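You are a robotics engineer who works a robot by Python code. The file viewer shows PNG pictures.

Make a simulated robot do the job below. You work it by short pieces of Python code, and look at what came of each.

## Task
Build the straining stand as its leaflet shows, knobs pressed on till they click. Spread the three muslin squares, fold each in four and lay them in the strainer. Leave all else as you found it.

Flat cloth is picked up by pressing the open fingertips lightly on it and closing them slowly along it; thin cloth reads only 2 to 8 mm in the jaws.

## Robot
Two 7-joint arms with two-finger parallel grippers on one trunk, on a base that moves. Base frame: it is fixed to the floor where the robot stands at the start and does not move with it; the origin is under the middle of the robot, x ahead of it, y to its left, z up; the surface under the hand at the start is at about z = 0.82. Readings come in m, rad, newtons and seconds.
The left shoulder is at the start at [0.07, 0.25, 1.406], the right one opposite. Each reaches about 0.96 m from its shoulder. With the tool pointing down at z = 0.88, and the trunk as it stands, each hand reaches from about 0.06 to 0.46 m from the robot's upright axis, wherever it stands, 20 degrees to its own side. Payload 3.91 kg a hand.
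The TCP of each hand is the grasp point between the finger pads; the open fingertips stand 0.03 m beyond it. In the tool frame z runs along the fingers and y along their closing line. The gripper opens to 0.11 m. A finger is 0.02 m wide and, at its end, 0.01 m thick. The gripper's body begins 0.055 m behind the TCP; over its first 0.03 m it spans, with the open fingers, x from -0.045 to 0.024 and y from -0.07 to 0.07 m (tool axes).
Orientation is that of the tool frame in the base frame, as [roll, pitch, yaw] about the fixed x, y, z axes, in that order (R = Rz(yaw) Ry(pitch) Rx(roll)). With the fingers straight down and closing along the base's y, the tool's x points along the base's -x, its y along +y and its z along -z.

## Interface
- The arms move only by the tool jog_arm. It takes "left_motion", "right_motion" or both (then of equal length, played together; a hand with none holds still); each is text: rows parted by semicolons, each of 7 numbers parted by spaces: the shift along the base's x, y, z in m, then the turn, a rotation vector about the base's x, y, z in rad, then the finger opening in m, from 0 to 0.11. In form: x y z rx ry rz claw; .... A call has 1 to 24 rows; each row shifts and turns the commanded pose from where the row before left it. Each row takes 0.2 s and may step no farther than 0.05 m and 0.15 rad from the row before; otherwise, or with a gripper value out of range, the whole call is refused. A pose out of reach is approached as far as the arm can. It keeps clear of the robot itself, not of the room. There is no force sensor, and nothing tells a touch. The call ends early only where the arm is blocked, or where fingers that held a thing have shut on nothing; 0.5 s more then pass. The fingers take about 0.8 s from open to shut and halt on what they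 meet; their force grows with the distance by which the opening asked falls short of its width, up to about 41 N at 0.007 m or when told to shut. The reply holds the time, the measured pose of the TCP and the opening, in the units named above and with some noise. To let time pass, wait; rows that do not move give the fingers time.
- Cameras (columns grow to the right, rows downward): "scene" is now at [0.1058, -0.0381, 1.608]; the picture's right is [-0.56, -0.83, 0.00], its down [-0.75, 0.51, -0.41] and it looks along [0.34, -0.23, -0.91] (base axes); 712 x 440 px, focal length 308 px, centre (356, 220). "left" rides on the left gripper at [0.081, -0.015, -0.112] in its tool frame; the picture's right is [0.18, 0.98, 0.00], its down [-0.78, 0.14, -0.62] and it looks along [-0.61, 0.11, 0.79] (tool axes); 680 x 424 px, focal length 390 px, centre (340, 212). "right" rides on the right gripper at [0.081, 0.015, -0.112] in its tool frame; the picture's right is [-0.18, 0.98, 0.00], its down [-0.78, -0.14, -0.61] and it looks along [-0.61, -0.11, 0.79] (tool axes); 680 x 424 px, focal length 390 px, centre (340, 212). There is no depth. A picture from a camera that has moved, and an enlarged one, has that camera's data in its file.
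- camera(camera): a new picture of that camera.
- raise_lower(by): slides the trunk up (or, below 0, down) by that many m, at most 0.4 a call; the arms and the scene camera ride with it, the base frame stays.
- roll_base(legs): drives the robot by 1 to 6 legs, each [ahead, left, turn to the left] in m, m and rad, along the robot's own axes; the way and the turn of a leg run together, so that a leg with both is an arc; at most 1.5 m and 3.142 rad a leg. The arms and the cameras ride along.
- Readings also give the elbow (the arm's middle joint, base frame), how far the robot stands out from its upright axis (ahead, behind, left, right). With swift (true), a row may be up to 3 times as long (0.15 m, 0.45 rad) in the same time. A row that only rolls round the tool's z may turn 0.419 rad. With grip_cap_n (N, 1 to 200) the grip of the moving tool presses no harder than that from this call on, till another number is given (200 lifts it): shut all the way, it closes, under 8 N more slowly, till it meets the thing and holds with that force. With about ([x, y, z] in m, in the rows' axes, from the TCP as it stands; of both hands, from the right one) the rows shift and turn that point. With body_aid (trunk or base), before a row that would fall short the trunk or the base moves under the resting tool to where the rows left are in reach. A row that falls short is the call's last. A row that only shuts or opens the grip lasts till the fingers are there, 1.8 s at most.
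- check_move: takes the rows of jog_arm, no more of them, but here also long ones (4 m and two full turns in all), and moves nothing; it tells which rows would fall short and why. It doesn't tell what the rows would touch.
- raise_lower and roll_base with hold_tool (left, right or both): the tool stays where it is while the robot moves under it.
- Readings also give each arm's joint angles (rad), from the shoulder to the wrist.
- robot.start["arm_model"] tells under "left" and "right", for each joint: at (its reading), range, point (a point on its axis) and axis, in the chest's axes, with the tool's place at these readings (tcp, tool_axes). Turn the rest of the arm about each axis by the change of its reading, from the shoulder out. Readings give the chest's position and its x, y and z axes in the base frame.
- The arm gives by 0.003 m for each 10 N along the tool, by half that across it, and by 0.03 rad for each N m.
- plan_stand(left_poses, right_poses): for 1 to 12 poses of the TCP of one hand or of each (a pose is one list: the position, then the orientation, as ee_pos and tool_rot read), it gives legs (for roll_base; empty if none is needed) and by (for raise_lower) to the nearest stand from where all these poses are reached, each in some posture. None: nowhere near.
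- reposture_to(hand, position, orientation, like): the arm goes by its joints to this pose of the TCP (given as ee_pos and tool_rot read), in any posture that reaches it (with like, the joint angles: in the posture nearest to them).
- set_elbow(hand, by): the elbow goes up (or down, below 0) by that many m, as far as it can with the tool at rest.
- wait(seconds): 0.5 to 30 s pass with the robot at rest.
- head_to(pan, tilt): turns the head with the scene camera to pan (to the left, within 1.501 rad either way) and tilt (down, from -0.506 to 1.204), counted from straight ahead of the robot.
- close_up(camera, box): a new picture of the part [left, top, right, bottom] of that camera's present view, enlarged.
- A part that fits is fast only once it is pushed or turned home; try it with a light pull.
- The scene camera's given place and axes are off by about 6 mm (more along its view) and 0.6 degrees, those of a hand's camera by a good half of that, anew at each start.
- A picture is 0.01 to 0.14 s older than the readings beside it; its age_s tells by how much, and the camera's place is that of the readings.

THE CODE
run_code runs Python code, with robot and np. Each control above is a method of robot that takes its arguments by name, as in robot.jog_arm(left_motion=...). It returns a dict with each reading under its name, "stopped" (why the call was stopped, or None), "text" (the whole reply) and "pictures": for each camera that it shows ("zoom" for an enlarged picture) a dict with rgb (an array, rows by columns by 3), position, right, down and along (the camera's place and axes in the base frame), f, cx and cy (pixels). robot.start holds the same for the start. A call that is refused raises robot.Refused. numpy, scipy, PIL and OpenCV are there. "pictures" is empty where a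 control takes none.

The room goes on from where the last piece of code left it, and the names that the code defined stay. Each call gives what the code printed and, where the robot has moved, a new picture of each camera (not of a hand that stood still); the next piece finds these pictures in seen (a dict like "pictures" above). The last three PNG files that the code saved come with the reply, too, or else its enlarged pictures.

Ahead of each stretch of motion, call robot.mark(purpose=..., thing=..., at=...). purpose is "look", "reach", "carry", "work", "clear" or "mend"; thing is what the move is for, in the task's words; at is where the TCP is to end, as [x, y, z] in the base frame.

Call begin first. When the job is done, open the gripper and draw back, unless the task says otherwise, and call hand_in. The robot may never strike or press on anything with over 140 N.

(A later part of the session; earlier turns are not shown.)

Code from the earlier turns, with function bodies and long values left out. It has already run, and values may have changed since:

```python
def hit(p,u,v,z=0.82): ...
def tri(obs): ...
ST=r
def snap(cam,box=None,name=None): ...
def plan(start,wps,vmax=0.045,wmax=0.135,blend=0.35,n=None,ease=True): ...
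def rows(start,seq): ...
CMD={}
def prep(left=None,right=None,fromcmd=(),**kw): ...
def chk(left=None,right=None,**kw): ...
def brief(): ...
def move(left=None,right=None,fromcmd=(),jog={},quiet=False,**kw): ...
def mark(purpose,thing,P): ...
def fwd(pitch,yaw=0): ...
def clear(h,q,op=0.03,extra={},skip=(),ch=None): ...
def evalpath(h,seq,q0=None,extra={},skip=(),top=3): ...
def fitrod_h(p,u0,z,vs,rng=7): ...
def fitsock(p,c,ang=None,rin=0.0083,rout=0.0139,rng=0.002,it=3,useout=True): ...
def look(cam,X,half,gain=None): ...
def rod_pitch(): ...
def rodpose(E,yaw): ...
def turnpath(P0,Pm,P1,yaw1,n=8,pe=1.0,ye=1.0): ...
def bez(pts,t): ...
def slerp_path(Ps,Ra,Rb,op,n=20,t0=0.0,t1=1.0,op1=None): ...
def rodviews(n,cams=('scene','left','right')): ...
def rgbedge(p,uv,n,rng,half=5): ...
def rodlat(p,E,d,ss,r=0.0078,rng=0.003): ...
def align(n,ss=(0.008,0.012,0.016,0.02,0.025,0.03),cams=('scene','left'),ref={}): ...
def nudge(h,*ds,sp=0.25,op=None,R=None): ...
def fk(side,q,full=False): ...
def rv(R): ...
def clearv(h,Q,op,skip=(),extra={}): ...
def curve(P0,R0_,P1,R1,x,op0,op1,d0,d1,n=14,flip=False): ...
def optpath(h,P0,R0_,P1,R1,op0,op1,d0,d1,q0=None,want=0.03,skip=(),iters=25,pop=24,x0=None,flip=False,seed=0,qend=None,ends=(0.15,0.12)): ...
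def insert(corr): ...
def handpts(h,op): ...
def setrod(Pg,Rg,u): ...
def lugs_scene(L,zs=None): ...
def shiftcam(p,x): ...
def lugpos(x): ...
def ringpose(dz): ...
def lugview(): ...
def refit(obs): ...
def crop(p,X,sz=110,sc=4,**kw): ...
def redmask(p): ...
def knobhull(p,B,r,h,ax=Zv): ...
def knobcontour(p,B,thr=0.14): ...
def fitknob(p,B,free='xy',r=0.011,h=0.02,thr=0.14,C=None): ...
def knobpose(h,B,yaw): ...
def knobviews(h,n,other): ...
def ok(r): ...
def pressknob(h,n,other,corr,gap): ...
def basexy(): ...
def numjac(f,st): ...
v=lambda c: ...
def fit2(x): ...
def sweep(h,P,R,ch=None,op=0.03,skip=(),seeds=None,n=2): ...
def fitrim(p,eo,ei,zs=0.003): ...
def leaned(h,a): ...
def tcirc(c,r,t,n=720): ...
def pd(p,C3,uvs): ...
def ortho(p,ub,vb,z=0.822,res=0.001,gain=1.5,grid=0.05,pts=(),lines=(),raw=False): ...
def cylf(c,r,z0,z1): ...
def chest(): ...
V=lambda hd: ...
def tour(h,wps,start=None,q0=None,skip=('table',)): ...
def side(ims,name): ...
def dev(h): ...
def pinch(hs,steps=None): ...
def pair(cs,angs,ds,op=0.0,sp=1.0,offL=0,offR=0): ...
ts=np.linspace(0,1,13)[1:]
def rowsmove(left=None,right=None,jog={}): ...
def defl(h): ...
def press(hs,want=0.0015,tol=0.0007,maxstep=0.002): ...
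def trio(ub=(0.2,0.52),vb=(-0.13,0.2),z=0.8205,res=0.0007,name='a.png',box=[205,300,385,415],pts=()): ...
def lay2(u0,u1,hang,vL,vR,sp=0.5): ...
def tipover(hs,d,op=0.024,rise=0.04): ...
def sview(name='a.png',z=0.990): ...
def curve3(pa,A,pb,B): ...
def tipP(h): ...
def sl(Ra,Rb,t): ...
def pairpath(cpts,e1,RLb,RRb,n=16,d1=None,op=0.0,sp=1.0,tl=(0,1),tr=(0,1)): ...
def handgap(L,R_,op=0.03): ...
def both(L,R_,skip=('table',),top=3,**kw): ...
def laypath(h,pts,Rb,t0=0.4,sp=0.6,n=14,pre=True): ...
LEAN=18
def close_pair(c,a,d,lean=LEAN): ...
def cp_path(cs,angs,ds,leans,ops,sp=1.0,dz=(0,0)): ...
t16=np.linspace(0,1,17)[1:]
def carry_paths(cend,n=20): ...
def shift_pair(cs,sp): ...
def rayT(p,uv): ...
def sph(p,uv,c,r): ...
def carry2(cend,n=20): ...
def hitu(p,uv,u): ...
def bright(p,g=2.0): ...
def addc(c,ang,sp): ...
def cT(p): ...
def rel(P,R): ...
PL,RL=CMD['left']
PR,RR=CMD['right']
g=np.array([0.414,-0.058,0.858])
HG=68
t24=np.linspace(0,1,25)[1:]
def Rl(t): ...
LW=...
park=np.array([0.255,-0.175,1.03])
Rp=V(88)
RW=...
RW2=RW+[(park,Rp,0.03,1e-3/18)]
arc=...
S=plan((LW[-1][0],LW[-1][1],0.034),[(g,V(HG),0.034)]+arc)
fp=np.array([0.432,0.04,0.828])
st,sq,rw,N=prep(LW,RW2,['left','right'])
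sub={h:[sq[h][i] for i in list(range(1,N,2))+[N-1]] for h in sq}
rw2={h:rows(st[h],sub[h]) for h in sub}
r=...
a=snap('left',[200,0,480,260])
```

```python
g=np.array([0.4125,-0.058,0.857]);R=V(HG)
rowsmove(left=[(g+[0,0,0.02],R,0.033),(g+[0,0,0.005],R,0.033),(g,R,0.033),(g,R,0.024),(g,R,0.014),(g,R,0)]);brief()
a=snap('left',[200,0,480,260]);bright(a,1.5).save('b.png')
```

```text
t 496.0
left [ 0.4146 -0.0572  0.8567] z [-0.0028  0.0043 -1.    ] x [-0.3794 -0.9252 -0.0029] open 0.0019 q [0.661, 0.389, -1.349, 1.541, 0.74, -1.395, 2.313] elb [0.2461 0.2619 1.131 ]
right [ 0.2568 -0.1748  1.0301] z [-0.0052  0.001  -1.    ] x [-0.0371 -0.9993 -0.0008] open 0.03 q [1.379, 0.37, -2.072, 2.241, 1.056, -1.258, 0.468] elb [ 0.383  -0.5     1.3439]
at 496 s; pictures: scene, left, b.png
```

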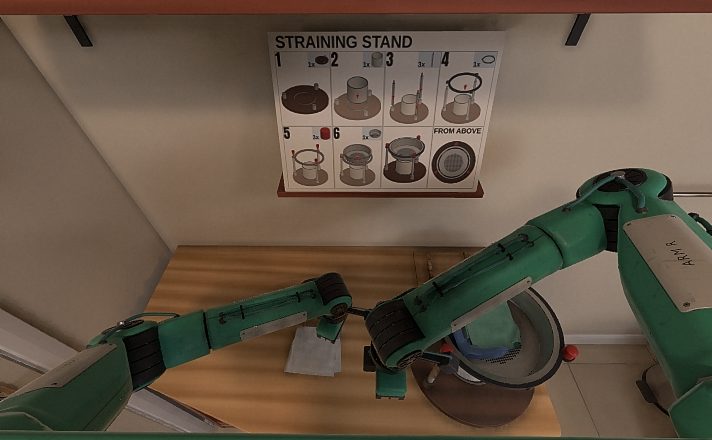

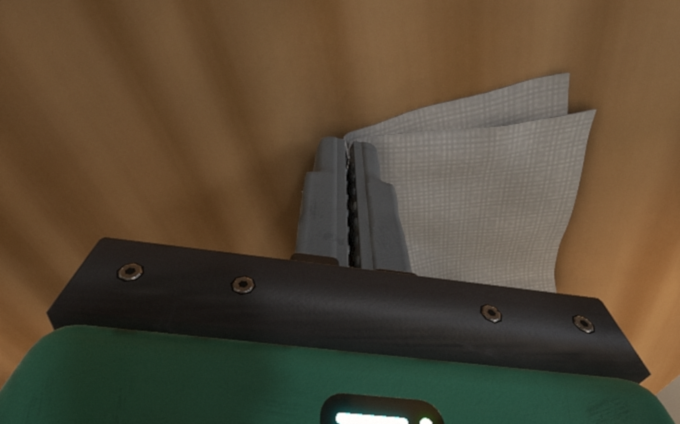

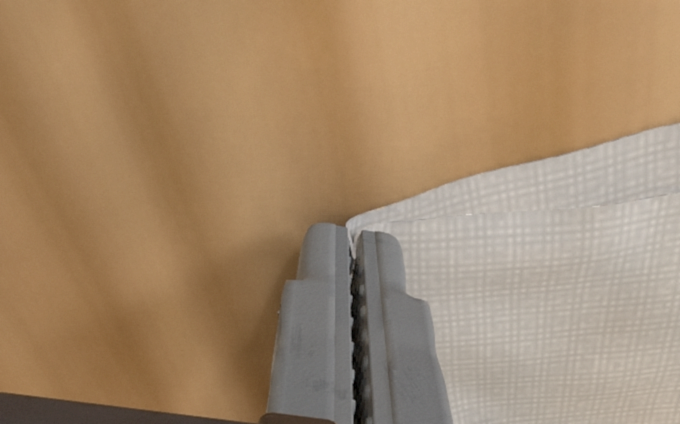

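```python
arc=[(bez([g,g+[-0.012,0.005,0.075],[0.378,0.04,0.962],[0.405,0.12,0.95],[0.43,0.128,0.89]],t),V(HG-(HG+90)*t),0,0.9) for t in t16]
RW=[(park,Rp,0.03,1e-3/10)]+[(bez([park,[0.30,-0.10,1.02],[0.41,-0.04,0.97],[0.425,-0.035,0.915]],t),V(90),0.03,0.6) for t in ts]
both(arc,RW)
mark('mend','white muslin square',[0.43,0.128,0.89])
move(arc,RW,fromcmd=['left','right'])
pl,ps,pr=trio(ub=(0.28,0.5),vb=(-0.11,0.2),z=0.824)
side([bright(pl,1.4),bright(pr,1.4)],'b.png')
```

```text
rows 24 err 0.000 jmargin [1.82 0.8  0.75 0.64 1.79 0.59 0.74] qend [ 1.06  0.78 -1.82  1.69  1.07 -1.04 -0.48] elb [0.27 0.4  1.27] [(('upper', 'lwall'), 0.081), (('fore', 'lwall'), 0.095), (('cam', 'strainer'), 0.104)]
   rows 24 err 0.000 jmargin [1.58 0.42 0.49 0.27 1.59 0.75 2.54] qend [ 1.22  0.02 -2.01  1.38  1.28 -1.09 -0.06] elb [ 0.39 -0.36  1.28] [(('cam', 'r2'), 0.07), (('body', 'r2'), 0.079), (('fing', 'r2'), 0.09)]
hand gap 0.054
24 rows, t 501.3
left [0.4326 0.1301 0.8897] z [ 0.0036 -0.0032 -1.    ] x [ 0.0028  1.     -0.0032] open 0.0019 q [1.054, 0.791, -1.806, 1.698, 1.068, -1.049, -0.485] elb [0.2655 0.3992 1.2752]
right [ 0.426  -0.0335  0.9145] z [-0.008   0.0006 -1.    ] x [ 0.0008 -1.     -0.0006] open 0.03 q [1.227, 0.017, -2.007, 1.384, 1.283, -1.094, -0.058] elb [ 0.386 -0.36   1.281]
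at 501 s; pictures: scene, right, left, a.png, b.png
```

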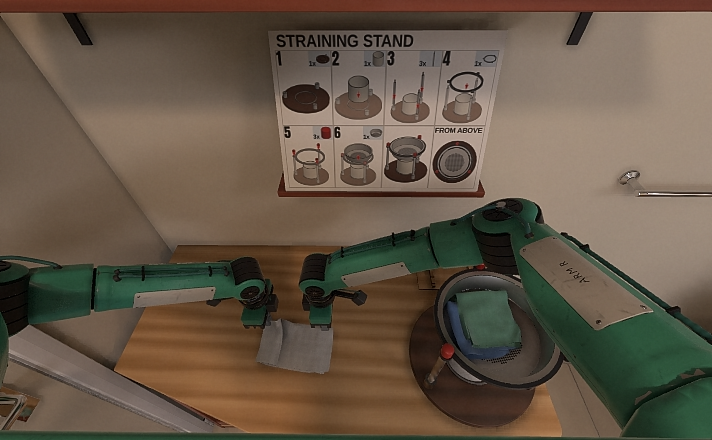

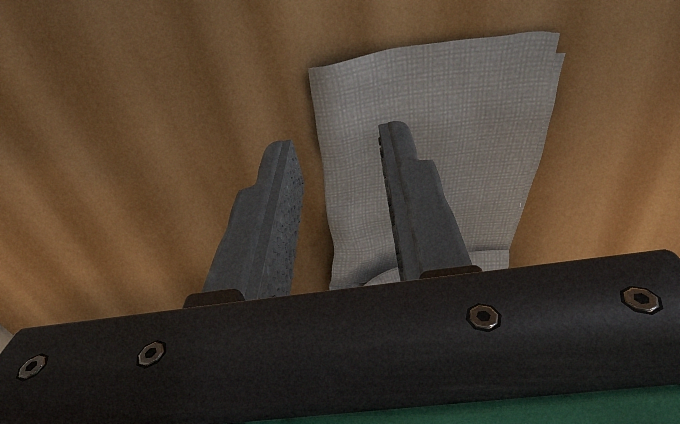

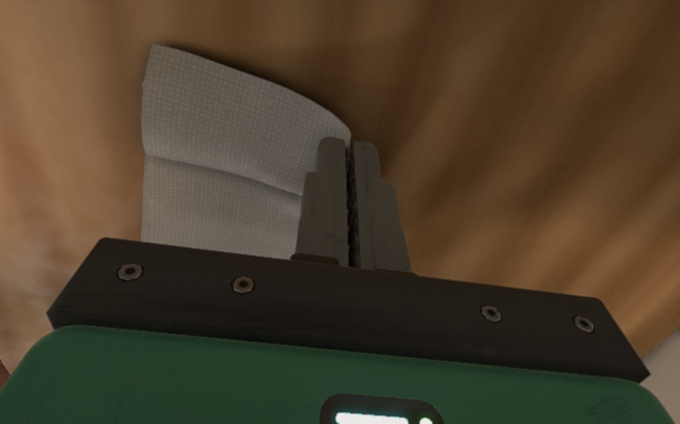

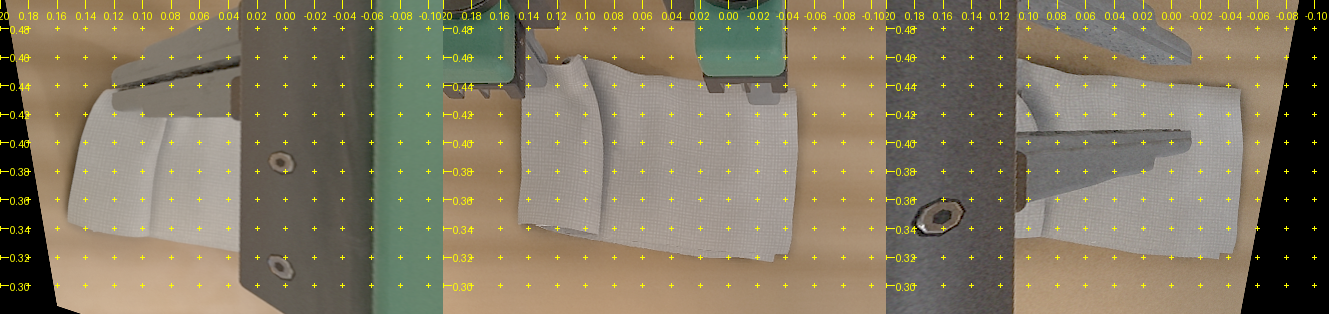

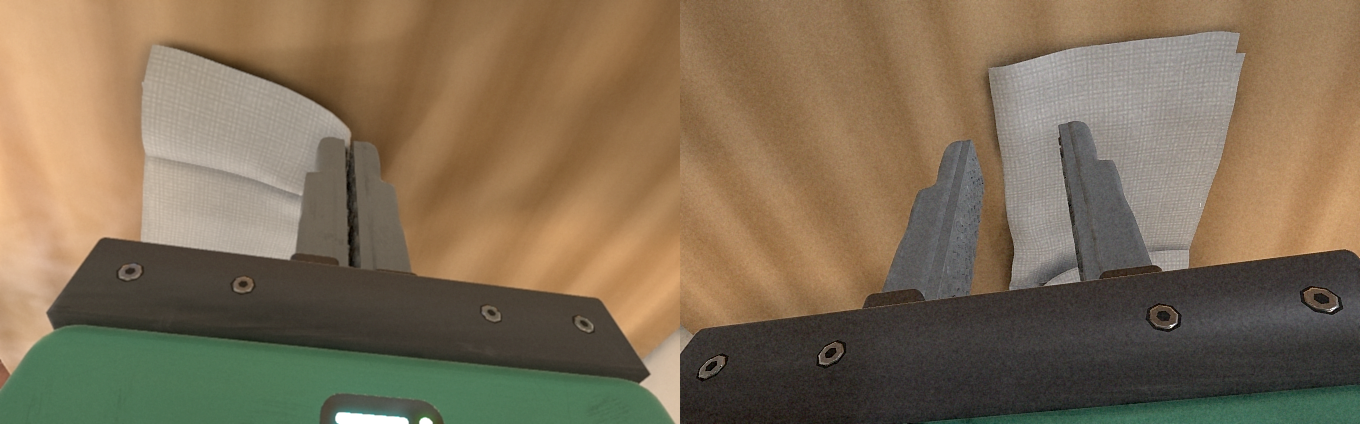

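```python
ps=snap('scene',[290,305,350,345]);b=snap('right',[260,30,420,130])
side([bright(ps,1.6),bright(b,1.6)],'a.png')
print([np.round(hit(pr,310,68,z),4) for z in (0.82,0.825,0.83,0.835)])
```

```text
[array([ 0.4372, -0.0471,  0.82  ]), array([ 0.4366, -0.0486,  0.825 ]), array([ 0.436 , -0.0501,  0.83  ]), array([ 0.4354, -0.0516,  0.835 ])]
at 501 s; pictures: a.png
```

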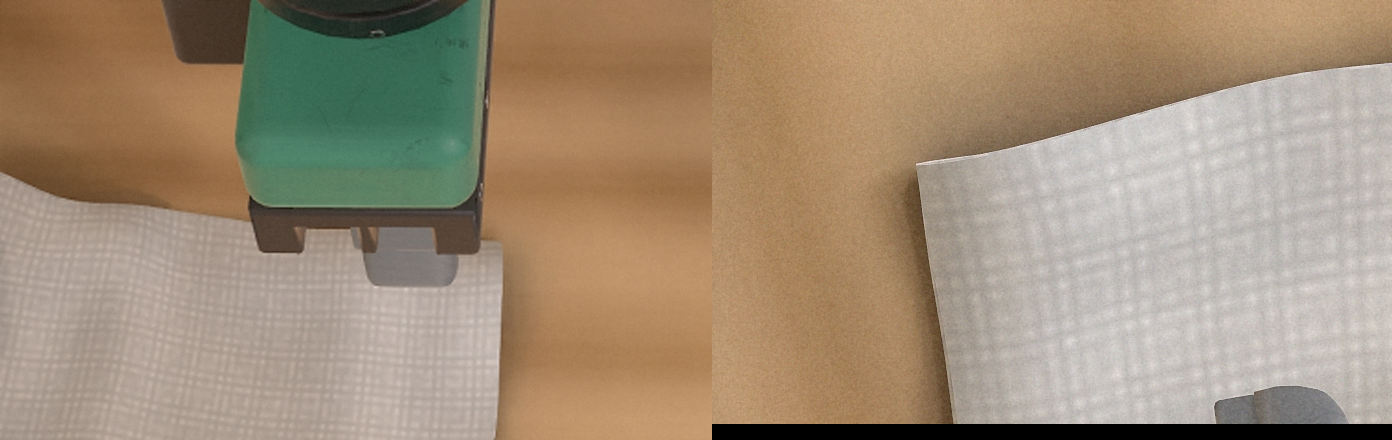

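```python
print(tri([(ps,(501,243)),(b,(917-712,164))]))
print([np.round(hit(b,x-712,y,0.825),4) for x,y in ((917,164),(935,300),(952,420))])
```

```text
(array([ 0.4383, -0.0471,  0.8223]), [array([1.9, 1.7]), array([-2.4,  5.7])])
[array([ 0.4375, -0.0485,  0.825 ]), array([ 0.4391, -0.0328,  0.825 ]), array([ 0.4405, -0.0176,  0.825 ])]
at 501 s; pictures: none, as the robot has not moved
```

```python
R=V(-90)
LW=[(np.array([0.438,0.152,0.892]),R,0,0.35),(np.array([0.445,0.172,0.882]),R,0,0.35),(np.array([0.447,0.184,0.864]),R,0,0.35)]
evalpath('left',plan((*CMD['left'],0),LW),skip=('table',))
mark('mend','white muslin square',LW[-1][0])
move(left=LW,fromcmd=['left'])
pl,ps,pr=trio(ub=(0.28,0.5),vb=(-0.09,0.22),z=0.823,box=[190,300,370,415])
side([bright(pl,1.4),bright(pr,1.4)],'b.png')
```

```text
rows 6 err 0.000 jmargin [1.91 1.2  0.75 0.83 1.73 0.96 2.36] qend [ 1.03  0.83 -1.81  1.57  1.13 -0.97 -0.64] elb [0.25 0.41 1.27] [(('upper', 'lwall'), 0.073), (('fore', 'lwall'), 0.087), (('fore', 'ledge'), 0.141)]
6 rows, t 502.9
left [0.4495 0.186  0.8641] z [ 0.0036 -0.0035 -1.    ] x [ 0.0016  1.     -0.0035] open 0.0019 q [1.038, 0.833, -1.819, 1.576, 1.129, -0.955, -0.639] elb [0.2522 0.4115 1.2769]
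right [ 0.4263 -0.0337  0.9145] z [-0.0072  0.0004 -1.    ] x [ 0.0004 -1.     -0.0004] open 0.03 q [1.227, 0.017, -2.007, 1.384, 1.281, -1.093, -0.056] elb [ 0.3861 -0.36    1.282 ]
at 503 s; pictures: scene, left, a.png, b.png
```

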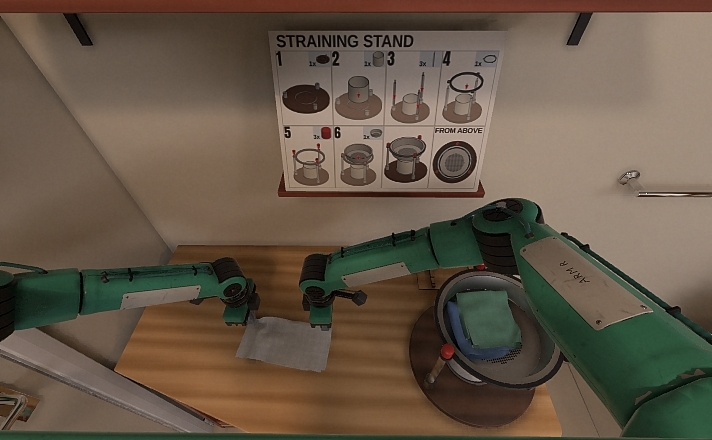

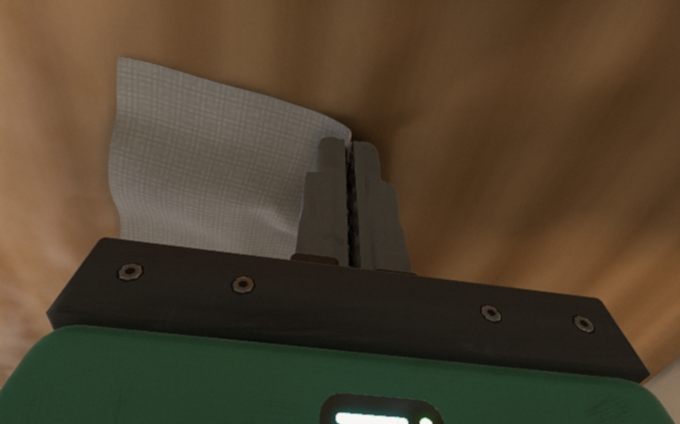

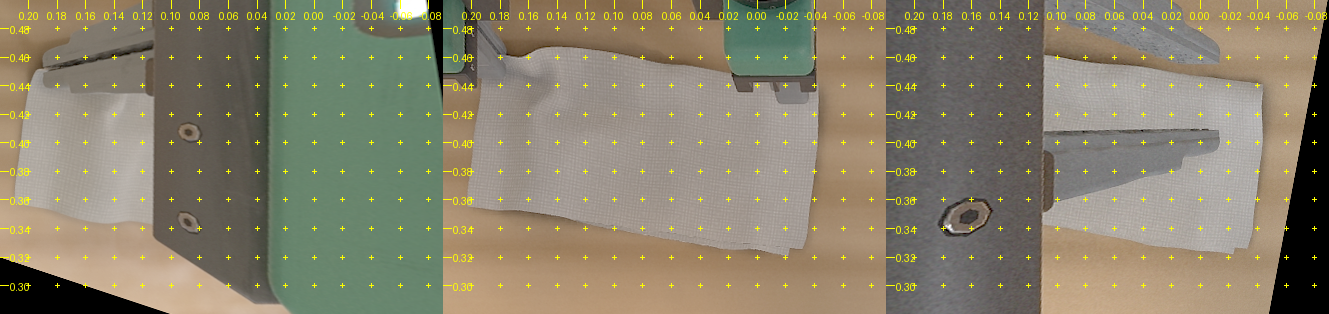

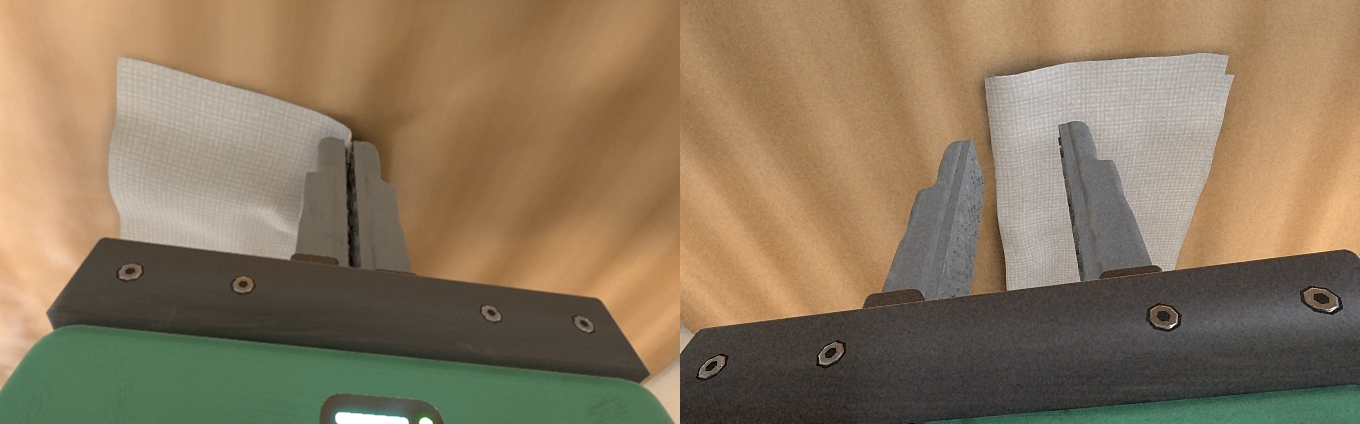

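```python
P,R=CMD['left'];P=np.array([0.458,0.184,0.8555]);d=np.array([0.99,-0.1,0])
mark('clear','white muslin square',P+d*0.036+[0,0,0.045])
rowsmove(left=[(np.array([0.453,0.184,0.859]),R,0),(P,R,0),(P,R,0.014),(P+d*0.006,R,0.024),(P+d*0.018+[0,0,0.001],R,0.024),(P+d*0.03+[0,0,0.005],R,0.024),(P+d*0.034+[0,0,0.018],R,0.024),(P+d*0.034+[0,0,0.045],R,0.026)])
pl,ps,pr=trio(ub=(0.28,0.52),vb=(-0.09,0.23),z=0.823,box=[190,295,370,410])
c0=(tipP('left')+tipP('right'))/2;e0=tipP('left')-tipP('right');a0=np.degrees(np.arctan2(e0[1],e0[0]));print(c0,a0,np.linalg.norm(e0[:2]))
```

```text
t 505.7
[0.4583 0.0728 0.8778] 72.81924500329643 0.2256699262196893
at 506 s; pictures: scene, left, a.png
```

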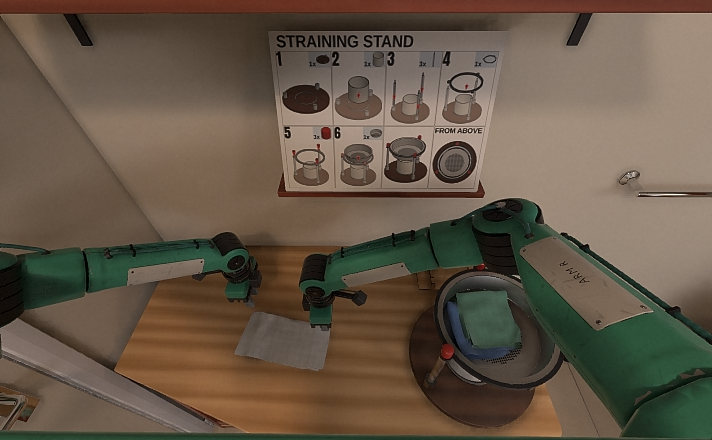

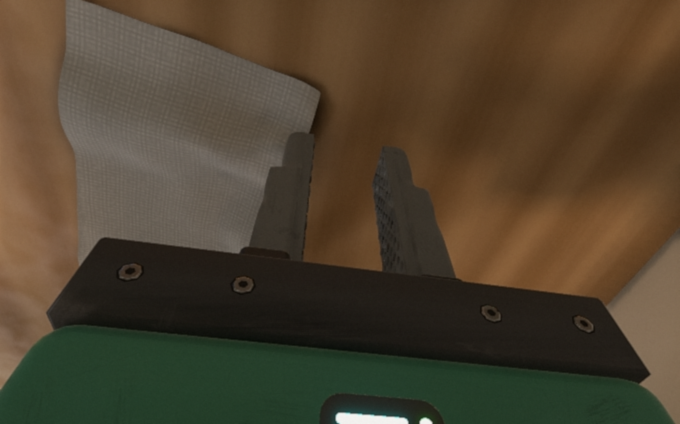

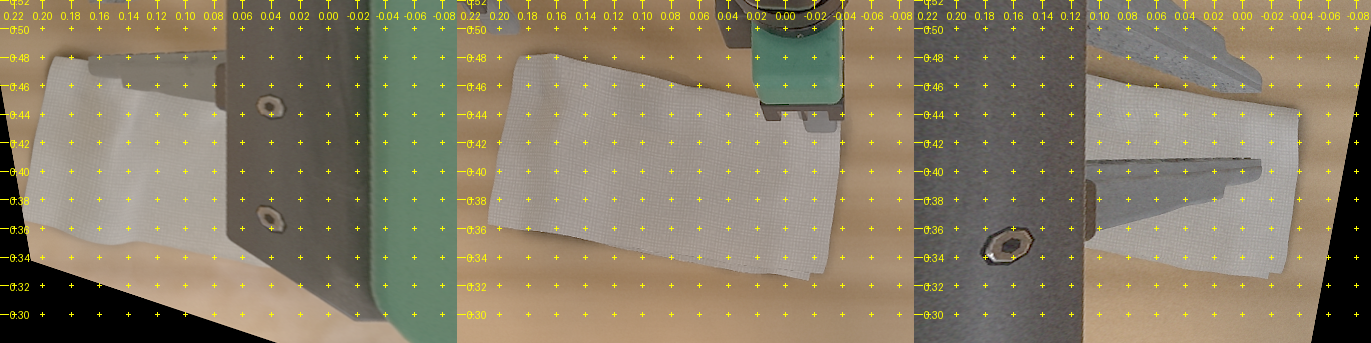

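```python
c1=np.array([0.402,0.084,0.862]);AA=-8.5
(Pa,Ra),(Pb,Rb)=close_pair(c1,AA,0.068,LEAN)
PL,RL=CMD['left'];PR,RR=CMD['right']
def tipw(h,ctrl,hd0,hd1,o0):
    out=[]
    for t in t16:
        R=fwd(LEAN*min(1,t*1.3),hd0+(hd1-hd0)*min(1,t*1.1));out.append((bez(ctrl,t)-0.03*R[:,2],R,o0+(0.05-o0)*t))
    return out
ta=Pa+0.03*Ra[:,2]+[0,0,-0.001];tb=Pb+0.03*Rb[:,2]+[0,0,0.001]
L=tipw('left',[tipP('left'),tipP('left')+[-0.005,-0.03,0.015],ta+[0.025,0.02,0.02],ta],-90,AA-180,0.026)
Rr=tipw('right',[tipP('right'),tipP('right')+[-0.07,0.01,0.005],tb+[-0.02,-0.04,0.02],tb],90,AA,0.03)
L2=L+[(np.r_[L[-1][0][:2],0.8498],L[-1][1],0.05,0.4)];R2=Rr+[(np.r_[Rr[-1][0][:2],0.852],Rr[-1][1],0.05,0.4)]
q=both(L2,R2,top=4)
r=chk(L2,R2,fromcmd=['left','right'])
```

```text
rows 17 err 0.000 jmargin [1.81 0.9  0.66 0.98 1.31 0.78 0.59] qend [ 1.09  0.5  -1.9   1.33  1.48 -1.17 -2.41] elb [0.33 0.31 1.25] [(('fore', 'ledge'), 0.067), (('wrist', 'ledge'), 0.068), (('upper', 'lwall'), 0.082), (('fore', 'lwall'), 0.096)]
   rows 17 err 0.000 jmargin [1.75 0.15 0.56 0.95 1.61 0.6  1.15] qend [ 0.82 -0.25 -1.84  1.12  0.59 -1.32  1.82] elb [ 0.29 -0.25  1.16] [(('upper', 'r2'), 0.043), (('fore', 'r2'), 0.057), (('upper', 'strainer'), 0.068), (('upper', 'ring'), 0.07)]
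hand gap 0.033
17 rows: every row is in reach
at 506 s; pictures: scene
```

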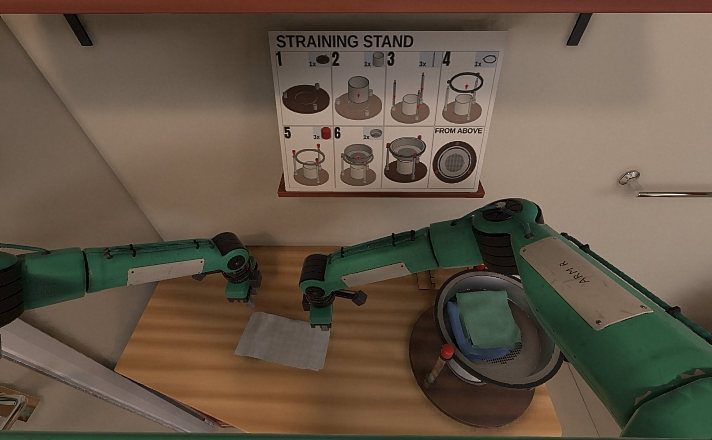

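```python
mark('reach','white muslin square',np.r_[L[-1][0][:2],0.85])
move(L,Rr,fromcmd=['left','right'])
print(clear('right',np.array(ST['right_joint angles']),0.05,{},('table',))[:3])
pl,ps,pr=trio(ub=(0.29,0.51),vb=(-0.07,0.24),z=0.822,pts=[(ta[0],ta[1],0.822),(tb[0],tb[1],0.822)],box=[190,295,370,410])
side([bright(snap('left',[0,0,680,280]),1.4),bright(snap('right',[0,0,680,280]),1.4)],'b.png')
```

```text
15 rows, t 509.5
left [0.4466 0.0788 0.8896] z [-0.3042  0.0413 -0.9517] x [ 0.9402 -0.1475 -0.3069] open 0.0499 q [1.145, 0.56, -1.883, 1.438, 1.484, -1.22, -2.374] elb [0.3263 0.3251 1.276 ]
right [0.3603 0.0919 0.891 ] z [ 0.3103 -0.045  -0.9496] x [-0.9387  0.1431 -0.3135] open 0.0497 q [0.873, -0.239, -1.81, 1.225, 0.614, -1.398, 1.85] elb [ 0.3029 -0.2577  1.175 ]
[(0.05524709273448125, 'upper', 'r2'), (0.06924709273448125, 'fore', 'r2'), (0.07823192555005706, 'upper', 'strainer')]
at 509 s; pictures: scene, right, left, a.png, b.png
```

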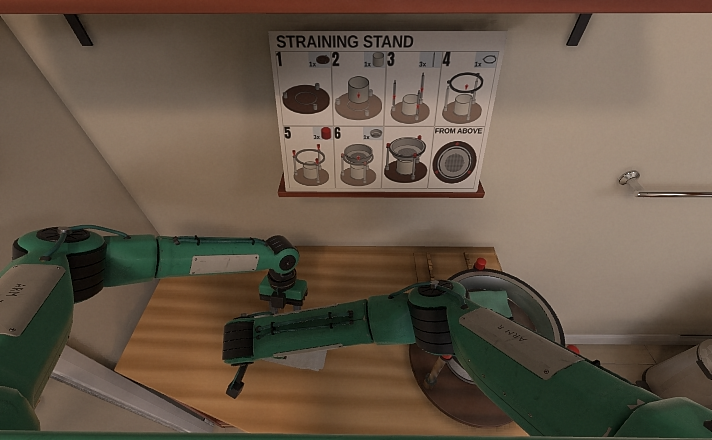

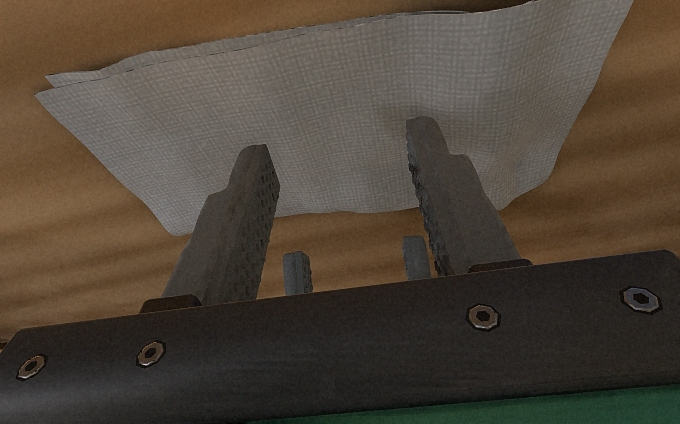

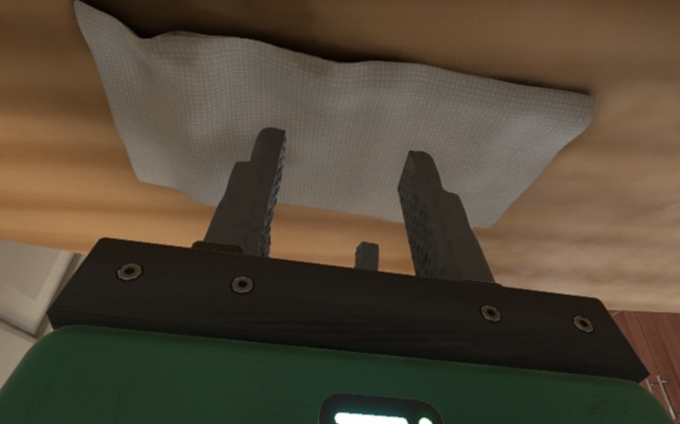

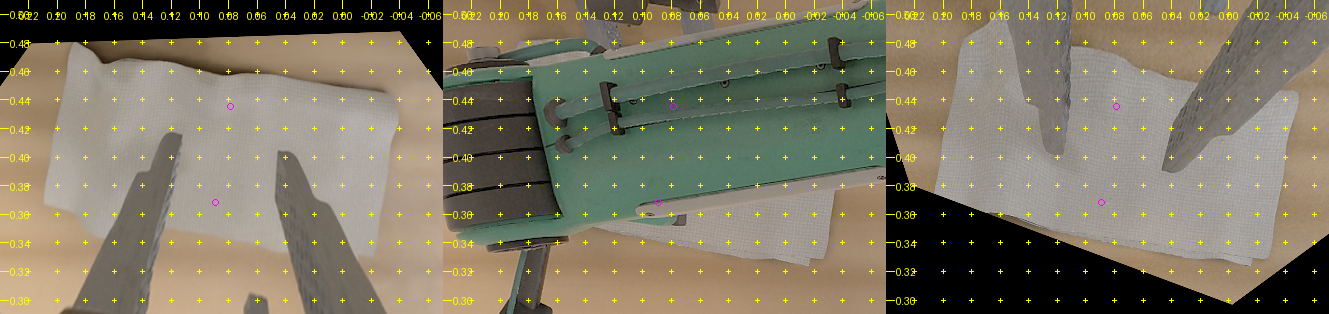

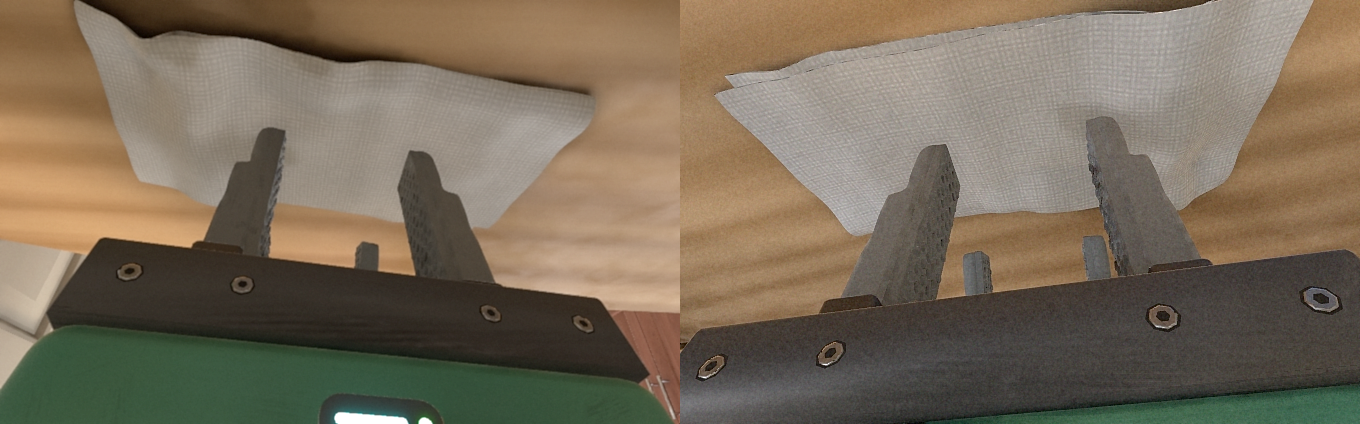

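```python
PL,RL=CMD['left'];PR,RR=CMD['right']
L=[(np.array([PL[0],PL[1]+0.001,0.862]),RL,0.05),(np.array([PL[0],PL[1]+0.001,0.8498]),RL,0.05,0.3)]
Rr=[(np.array([PR[0],PR[1]-0.002,0.864]),RR,0.05),(np.array([PR[0],PR[1]-0.002,0.8522]),RR,0.05,0.3)]
move(L,Rr,fromcmd=['left','right'],quiet=True)
press(['left','right'])
pinch(['left','right'])
a=snap('left',[250,90,450,280]);b=snap('right',[230,70,430,290])
side([bright(a,1.4),bright(b,1.4)],'a.png')
```

```text
left meas-cmd mm [1.7 1.5 1.2] rot [-0.005 -0.001 -0.004] open 0.0499 z 0.851
right meas-cmd mm [1.6 1.6 1.3] rot [ 0.001 -0.007 -0.002] open 0.0497 z 0.8535
left meas-cmd mm [1.8 1.4 1.5] rot [-0.009  0.003 -0.004] open 0.0026 z 0.8513
right meas-cmd mm [1.6 2.2 1.5] rot [-0.001 -0.001  0.001] open 0.0079 z 0.8537
t 517.4 None
at 517 s; pictures: scene, right, left, a.png
```

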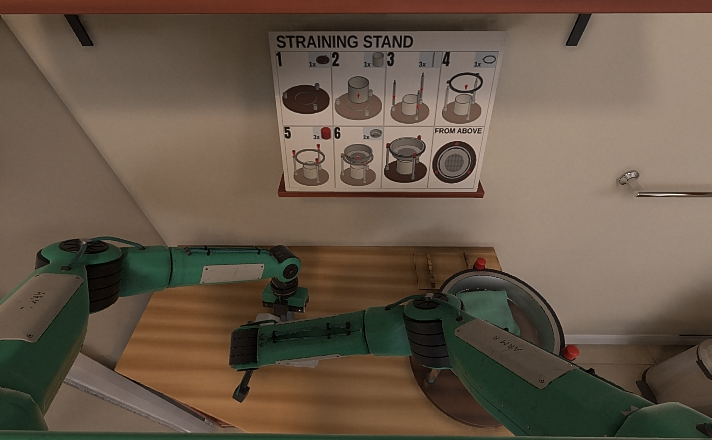

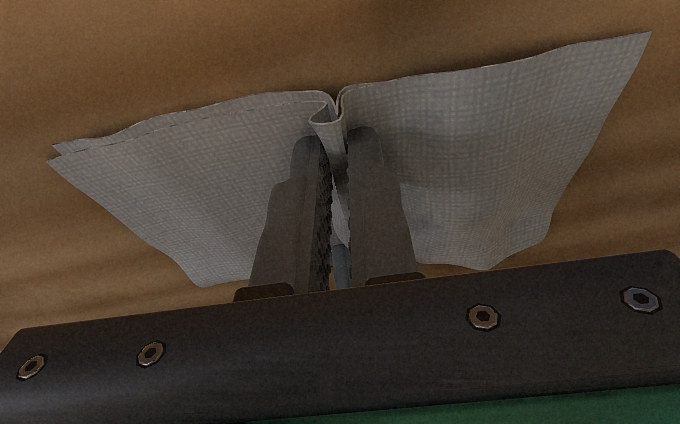

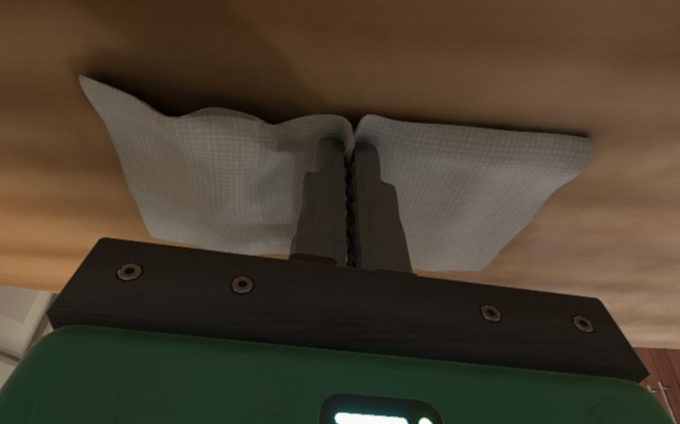

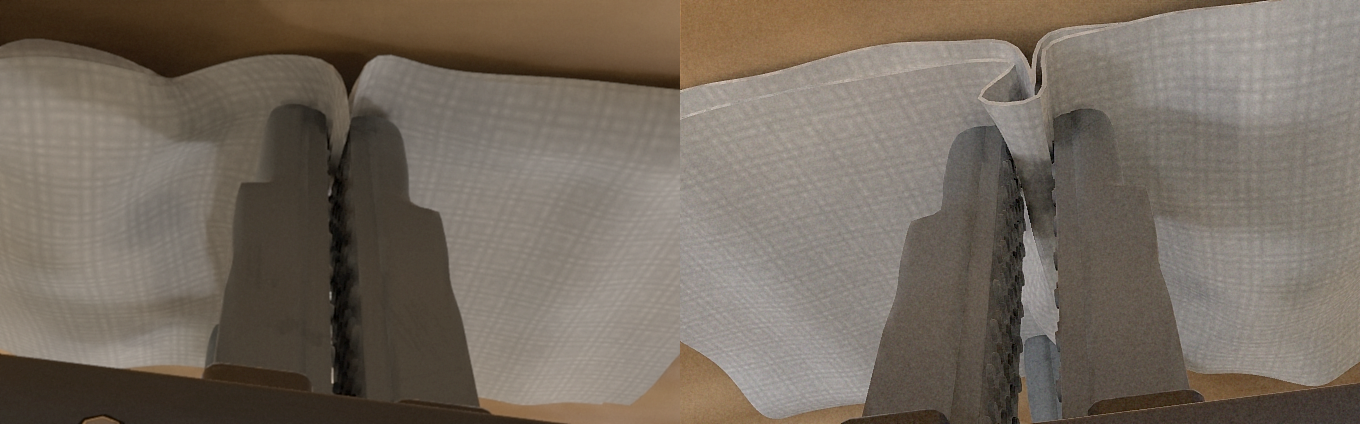

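```python
pr=snap('right');pl=snap('left')
def plen(p,uvs,z=0.823):
    X=np.array([hit(p,*uv,z) for uv in uvs]);return np.round(X[[0,-1]],4),round(float(np.linalg.norm(np.diff(X,axis=0),axis=1).sum()),4)
print('top ply -v side',plen(pr,[(48,160),(100,143),(200,115),(280,102),(322,100)]))
print('bottom ply -v side',plen(pr,[(52,146),(100,135),(200,103),(280,92),(325,92)]))
print('+v side',plen(pr,[(650,33),(560,47),(480,65),(400,77),(345,87)]))
print('left cam +v',plen(pl,[(80,76),(130,95),(170,117),(220,108),(275,123),(340,117)],0.828),'-v',plen(pl,[(590,138),(480,128),(365,116)],0.828))
b=snap('right',[285,70,385,170]);bright(b,1.5).save('a.png');brief()
```

```text
top ply -v side (array([[ 0.335 , -0.01  ,  0.823 ],
       [ 0.3455,  0.0915,  0.823 ]]), 0.1026)
bottom ply -v side (array([[ 0.3303, -0.0026,  0.823 ],
       [ 0.3429,  0.0935,  0.823 ]]), 0.0977)
+v side (array([[0.3571, 0.1881, 0.823 ],
       [0.3433, 0.1   , 0.823 ]]), 0.0892)
left cam +v (array([[0.479 , 0.1686, 0.828 ],
       [0.4657, 0.0832, 0.828 ]]), 0.0925) -v (array([[ 0.4603, -0.007 ,  0.828 ],
       [ 0.4666,  0.0745,  0.828 ]]), 0.0818)
left [0.4466 0.08   0.8513] z [-0.3086  0.0386 -0.9504] x [ 0.9391 -0.1467 -0.3108] open 0.0026 q [1.08, 0.518, -1.878, 1.332, 1.475, -1.182, -2.426] elb [0.3224 0.3107 1.2519]
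right [0.3608 0.0906 0.8537] z [ 0.3064 -0.046  -0.9508] x [-0.9405  0.1394 -0.3098] open 0.0079 q [0.817, -0.257, -1.827, 1.117, 0.583, -1.323, 1.819] elb [ 0.2872 -0.2512  1.1601]
at 517 s; pictures: a.png
```

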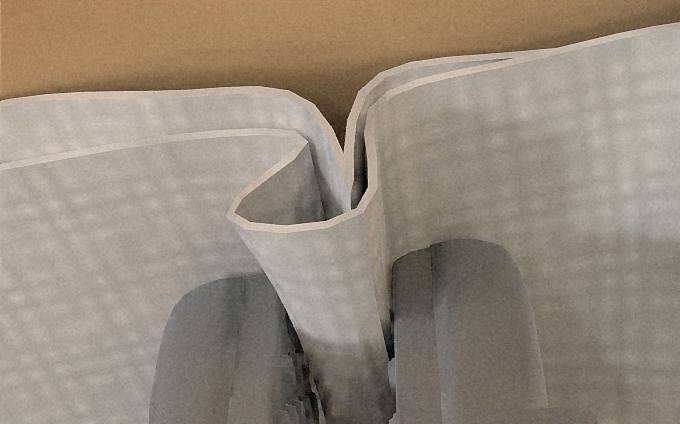

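```python
PR,RR=CMD['right'];e=np.array([-0.148,-0.989,0]);up=np.array([0,0,0.0045])
mark('mend','white muslin square',PR)
rowsmove(right=[(PR+up,RR,0),(PR+up+e*0.003,RR,0.014),(PR+up+e*0.007,RR,0.021),(PR+up+e*0.007,RR,0.021),(PR+e*0.007,RR,0.021),(PR+e*0.007,RR,0.021)])
dev('right')
b=snap('right',[265,60,405,190]);bright(b,1.5).save('b.png')
rowsmove(right=[(PR+e*0.0045,RR,0.0165),(PR+e*0.003,RR,0.013),(PR+e*0.001,RR,0)])
dev('right')
b=snap('right',[265,60,405,190]);bright(b,1.5).save('a.png')
```

```text
t 518.7
right meas-cmd mm [1.5 2.  1.5] rot [-0.003 -0.     0.001] open 0.0209 z 0.8537
t 519.9
right meas-cmd mm [1.6 1.4 1.5] rot [-0.    -0.     0.001] open 0.0024 z 0.8537
at 520 s; pictures: scene, right, b.png, a.png
```

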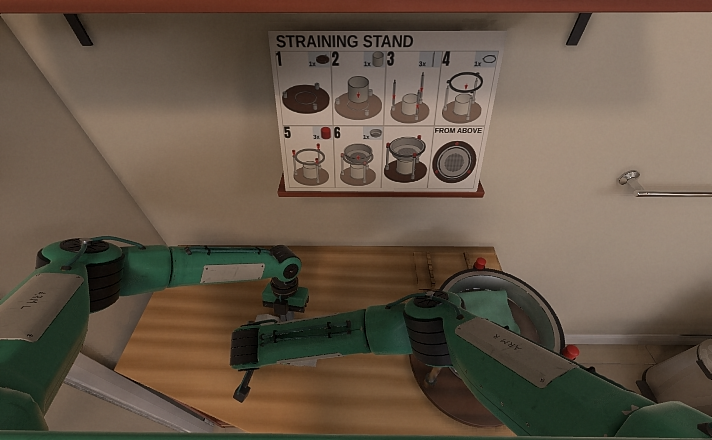

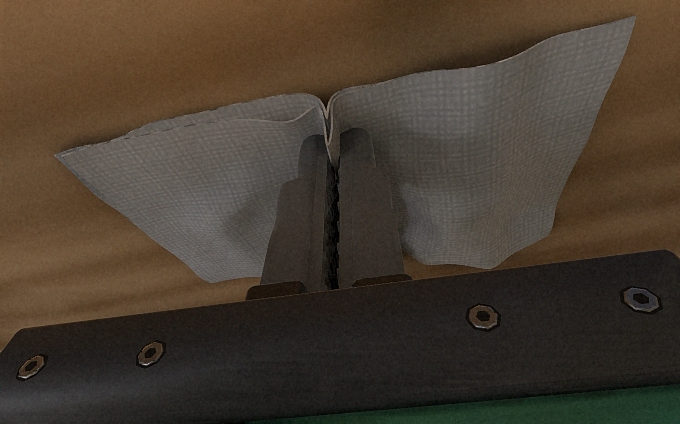

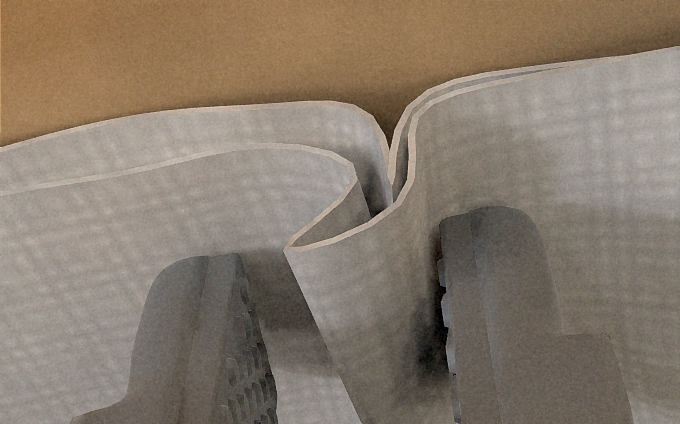

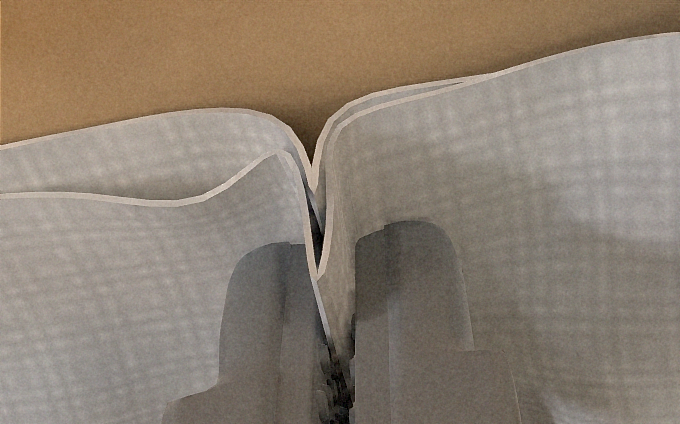

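```python
PL,RL=CMD['left'];PR,RR=CMD['right']
mark('work','white muslin square',PL+[0,0,0.135])
L=[(PL+[0,0,0.012],RL,0,0.2),(PL+[0,0,0.05],RL,0,0.35)];Rr=[(PR+[0,0,0.012],RR,0,0.2),(PR+[0,0,0.048],RR,0,0.35)]
move(L,Rr,fromcmd=['left','right'])
b=snap('right',[245,20,425,190]);a=snap('left',[260,20,440,190]);side([bright(a,1.5),bright(b,1.5)],'a.png')
```

```text
5 rows, t 521.4
left [0.4469 0.0799 0.8999] z [-0.3096  0.0448 -0.9498] x [ 0.9388 -0.1442 -0.3128] open 0.0026 q [1.161, 0.571, -1.878, 1.461, 1.492, -1.241, -2.365] elb [0.3268 0.3284 1.2811]
right [0.3609 0.089  0.9   ] z [ 0.305  -0.0457 -0.9513] x [-0.941   0.1396 -0.3084] open 0.0024 q [0.888, -0.227, -1.803, 1.258, 0.63, -1.419, 1.85] elb [ 0.3083 -0.2618  1.178 ]
at 522 s; pictures: scene, right, left, a.png
```

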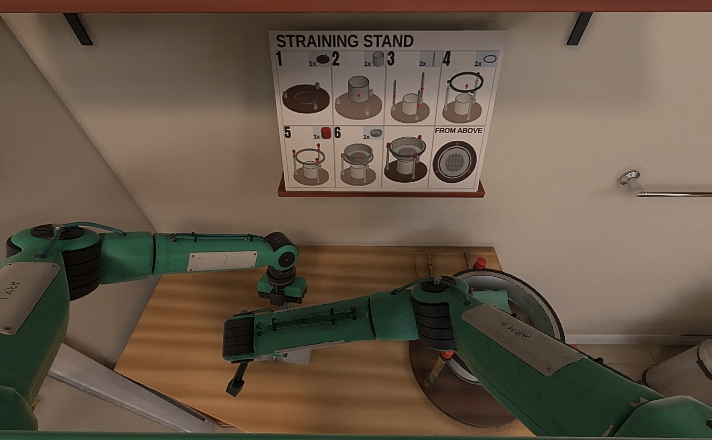

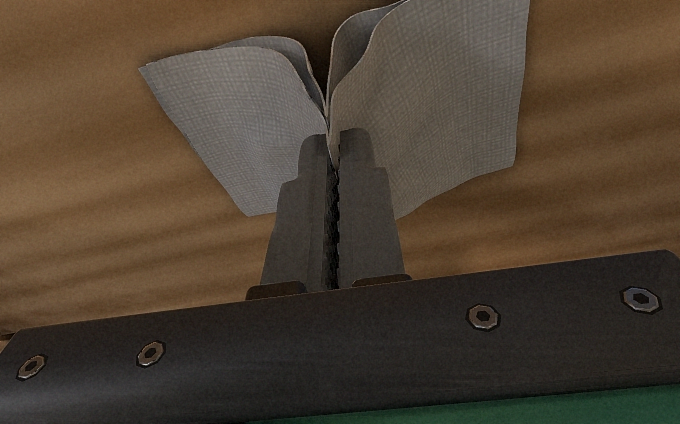

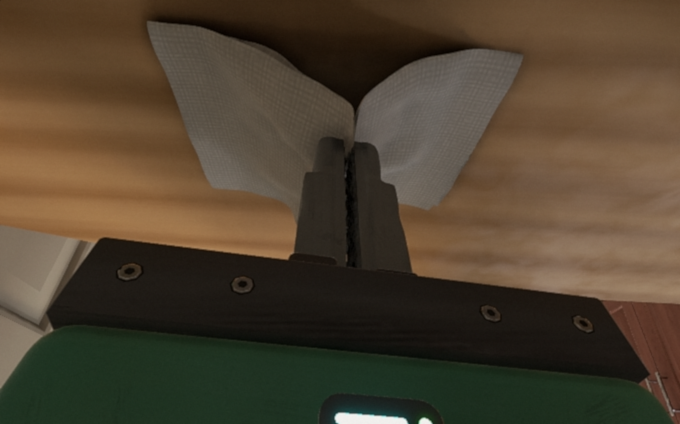

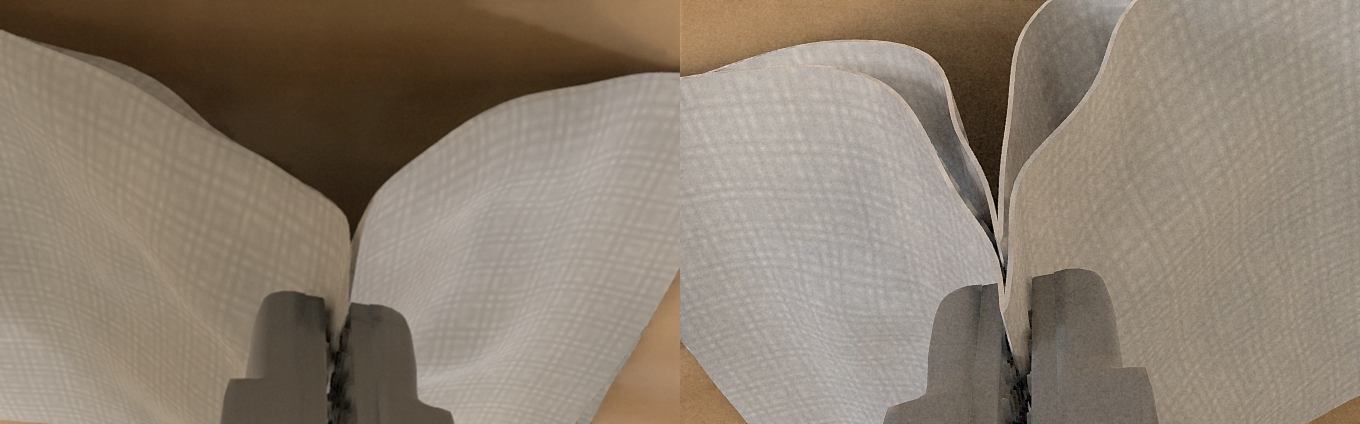

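```python
PL,RL=CMD['left'];PR,RR=CMD['right'];s=np.array([-0.012,-0.004,0.087])
move([(PL+s*[0.2,0.2,0.55],RL,0,0.45),(PL+s,RL,0,0.45)],[(PR+s*[0.2,0.2,0.55],RR,0,0.45),(PR+s,RR,0,0.45)],fromcmd=['left','right'])
b=snap('right',[220,0,460,230]);a=snap('left',[230,0,470,230]);side([bright(a,1.5),bright(b,1.5)],'a.png')
```

```text
6 rows, t 523.2
left [0.4352 0.0767 0.9867] z [-0.3098  0.0446 -0.9498] x [ 0.9388 -0.1441 -0.313 ] open 0.0026 q [1.281, 0.656, -1.848, 1.674, 1.534, -1.347, -2.264] elb [0.3241 0.3576 1.326 ]
right [0.3489 0.0848 0.9872] z [ 0.3056 -0.0456 -0.9511] x [-0.9408  0.1393 -0.3089] open 0.0024 q [0.979, -0.194, -1.723, 1.482, 0.695, -1.602, 1.895] elb [ 0.333  -0.2748  1.206 ]
at 524 s; pictures: scene, right, left, a.png
```

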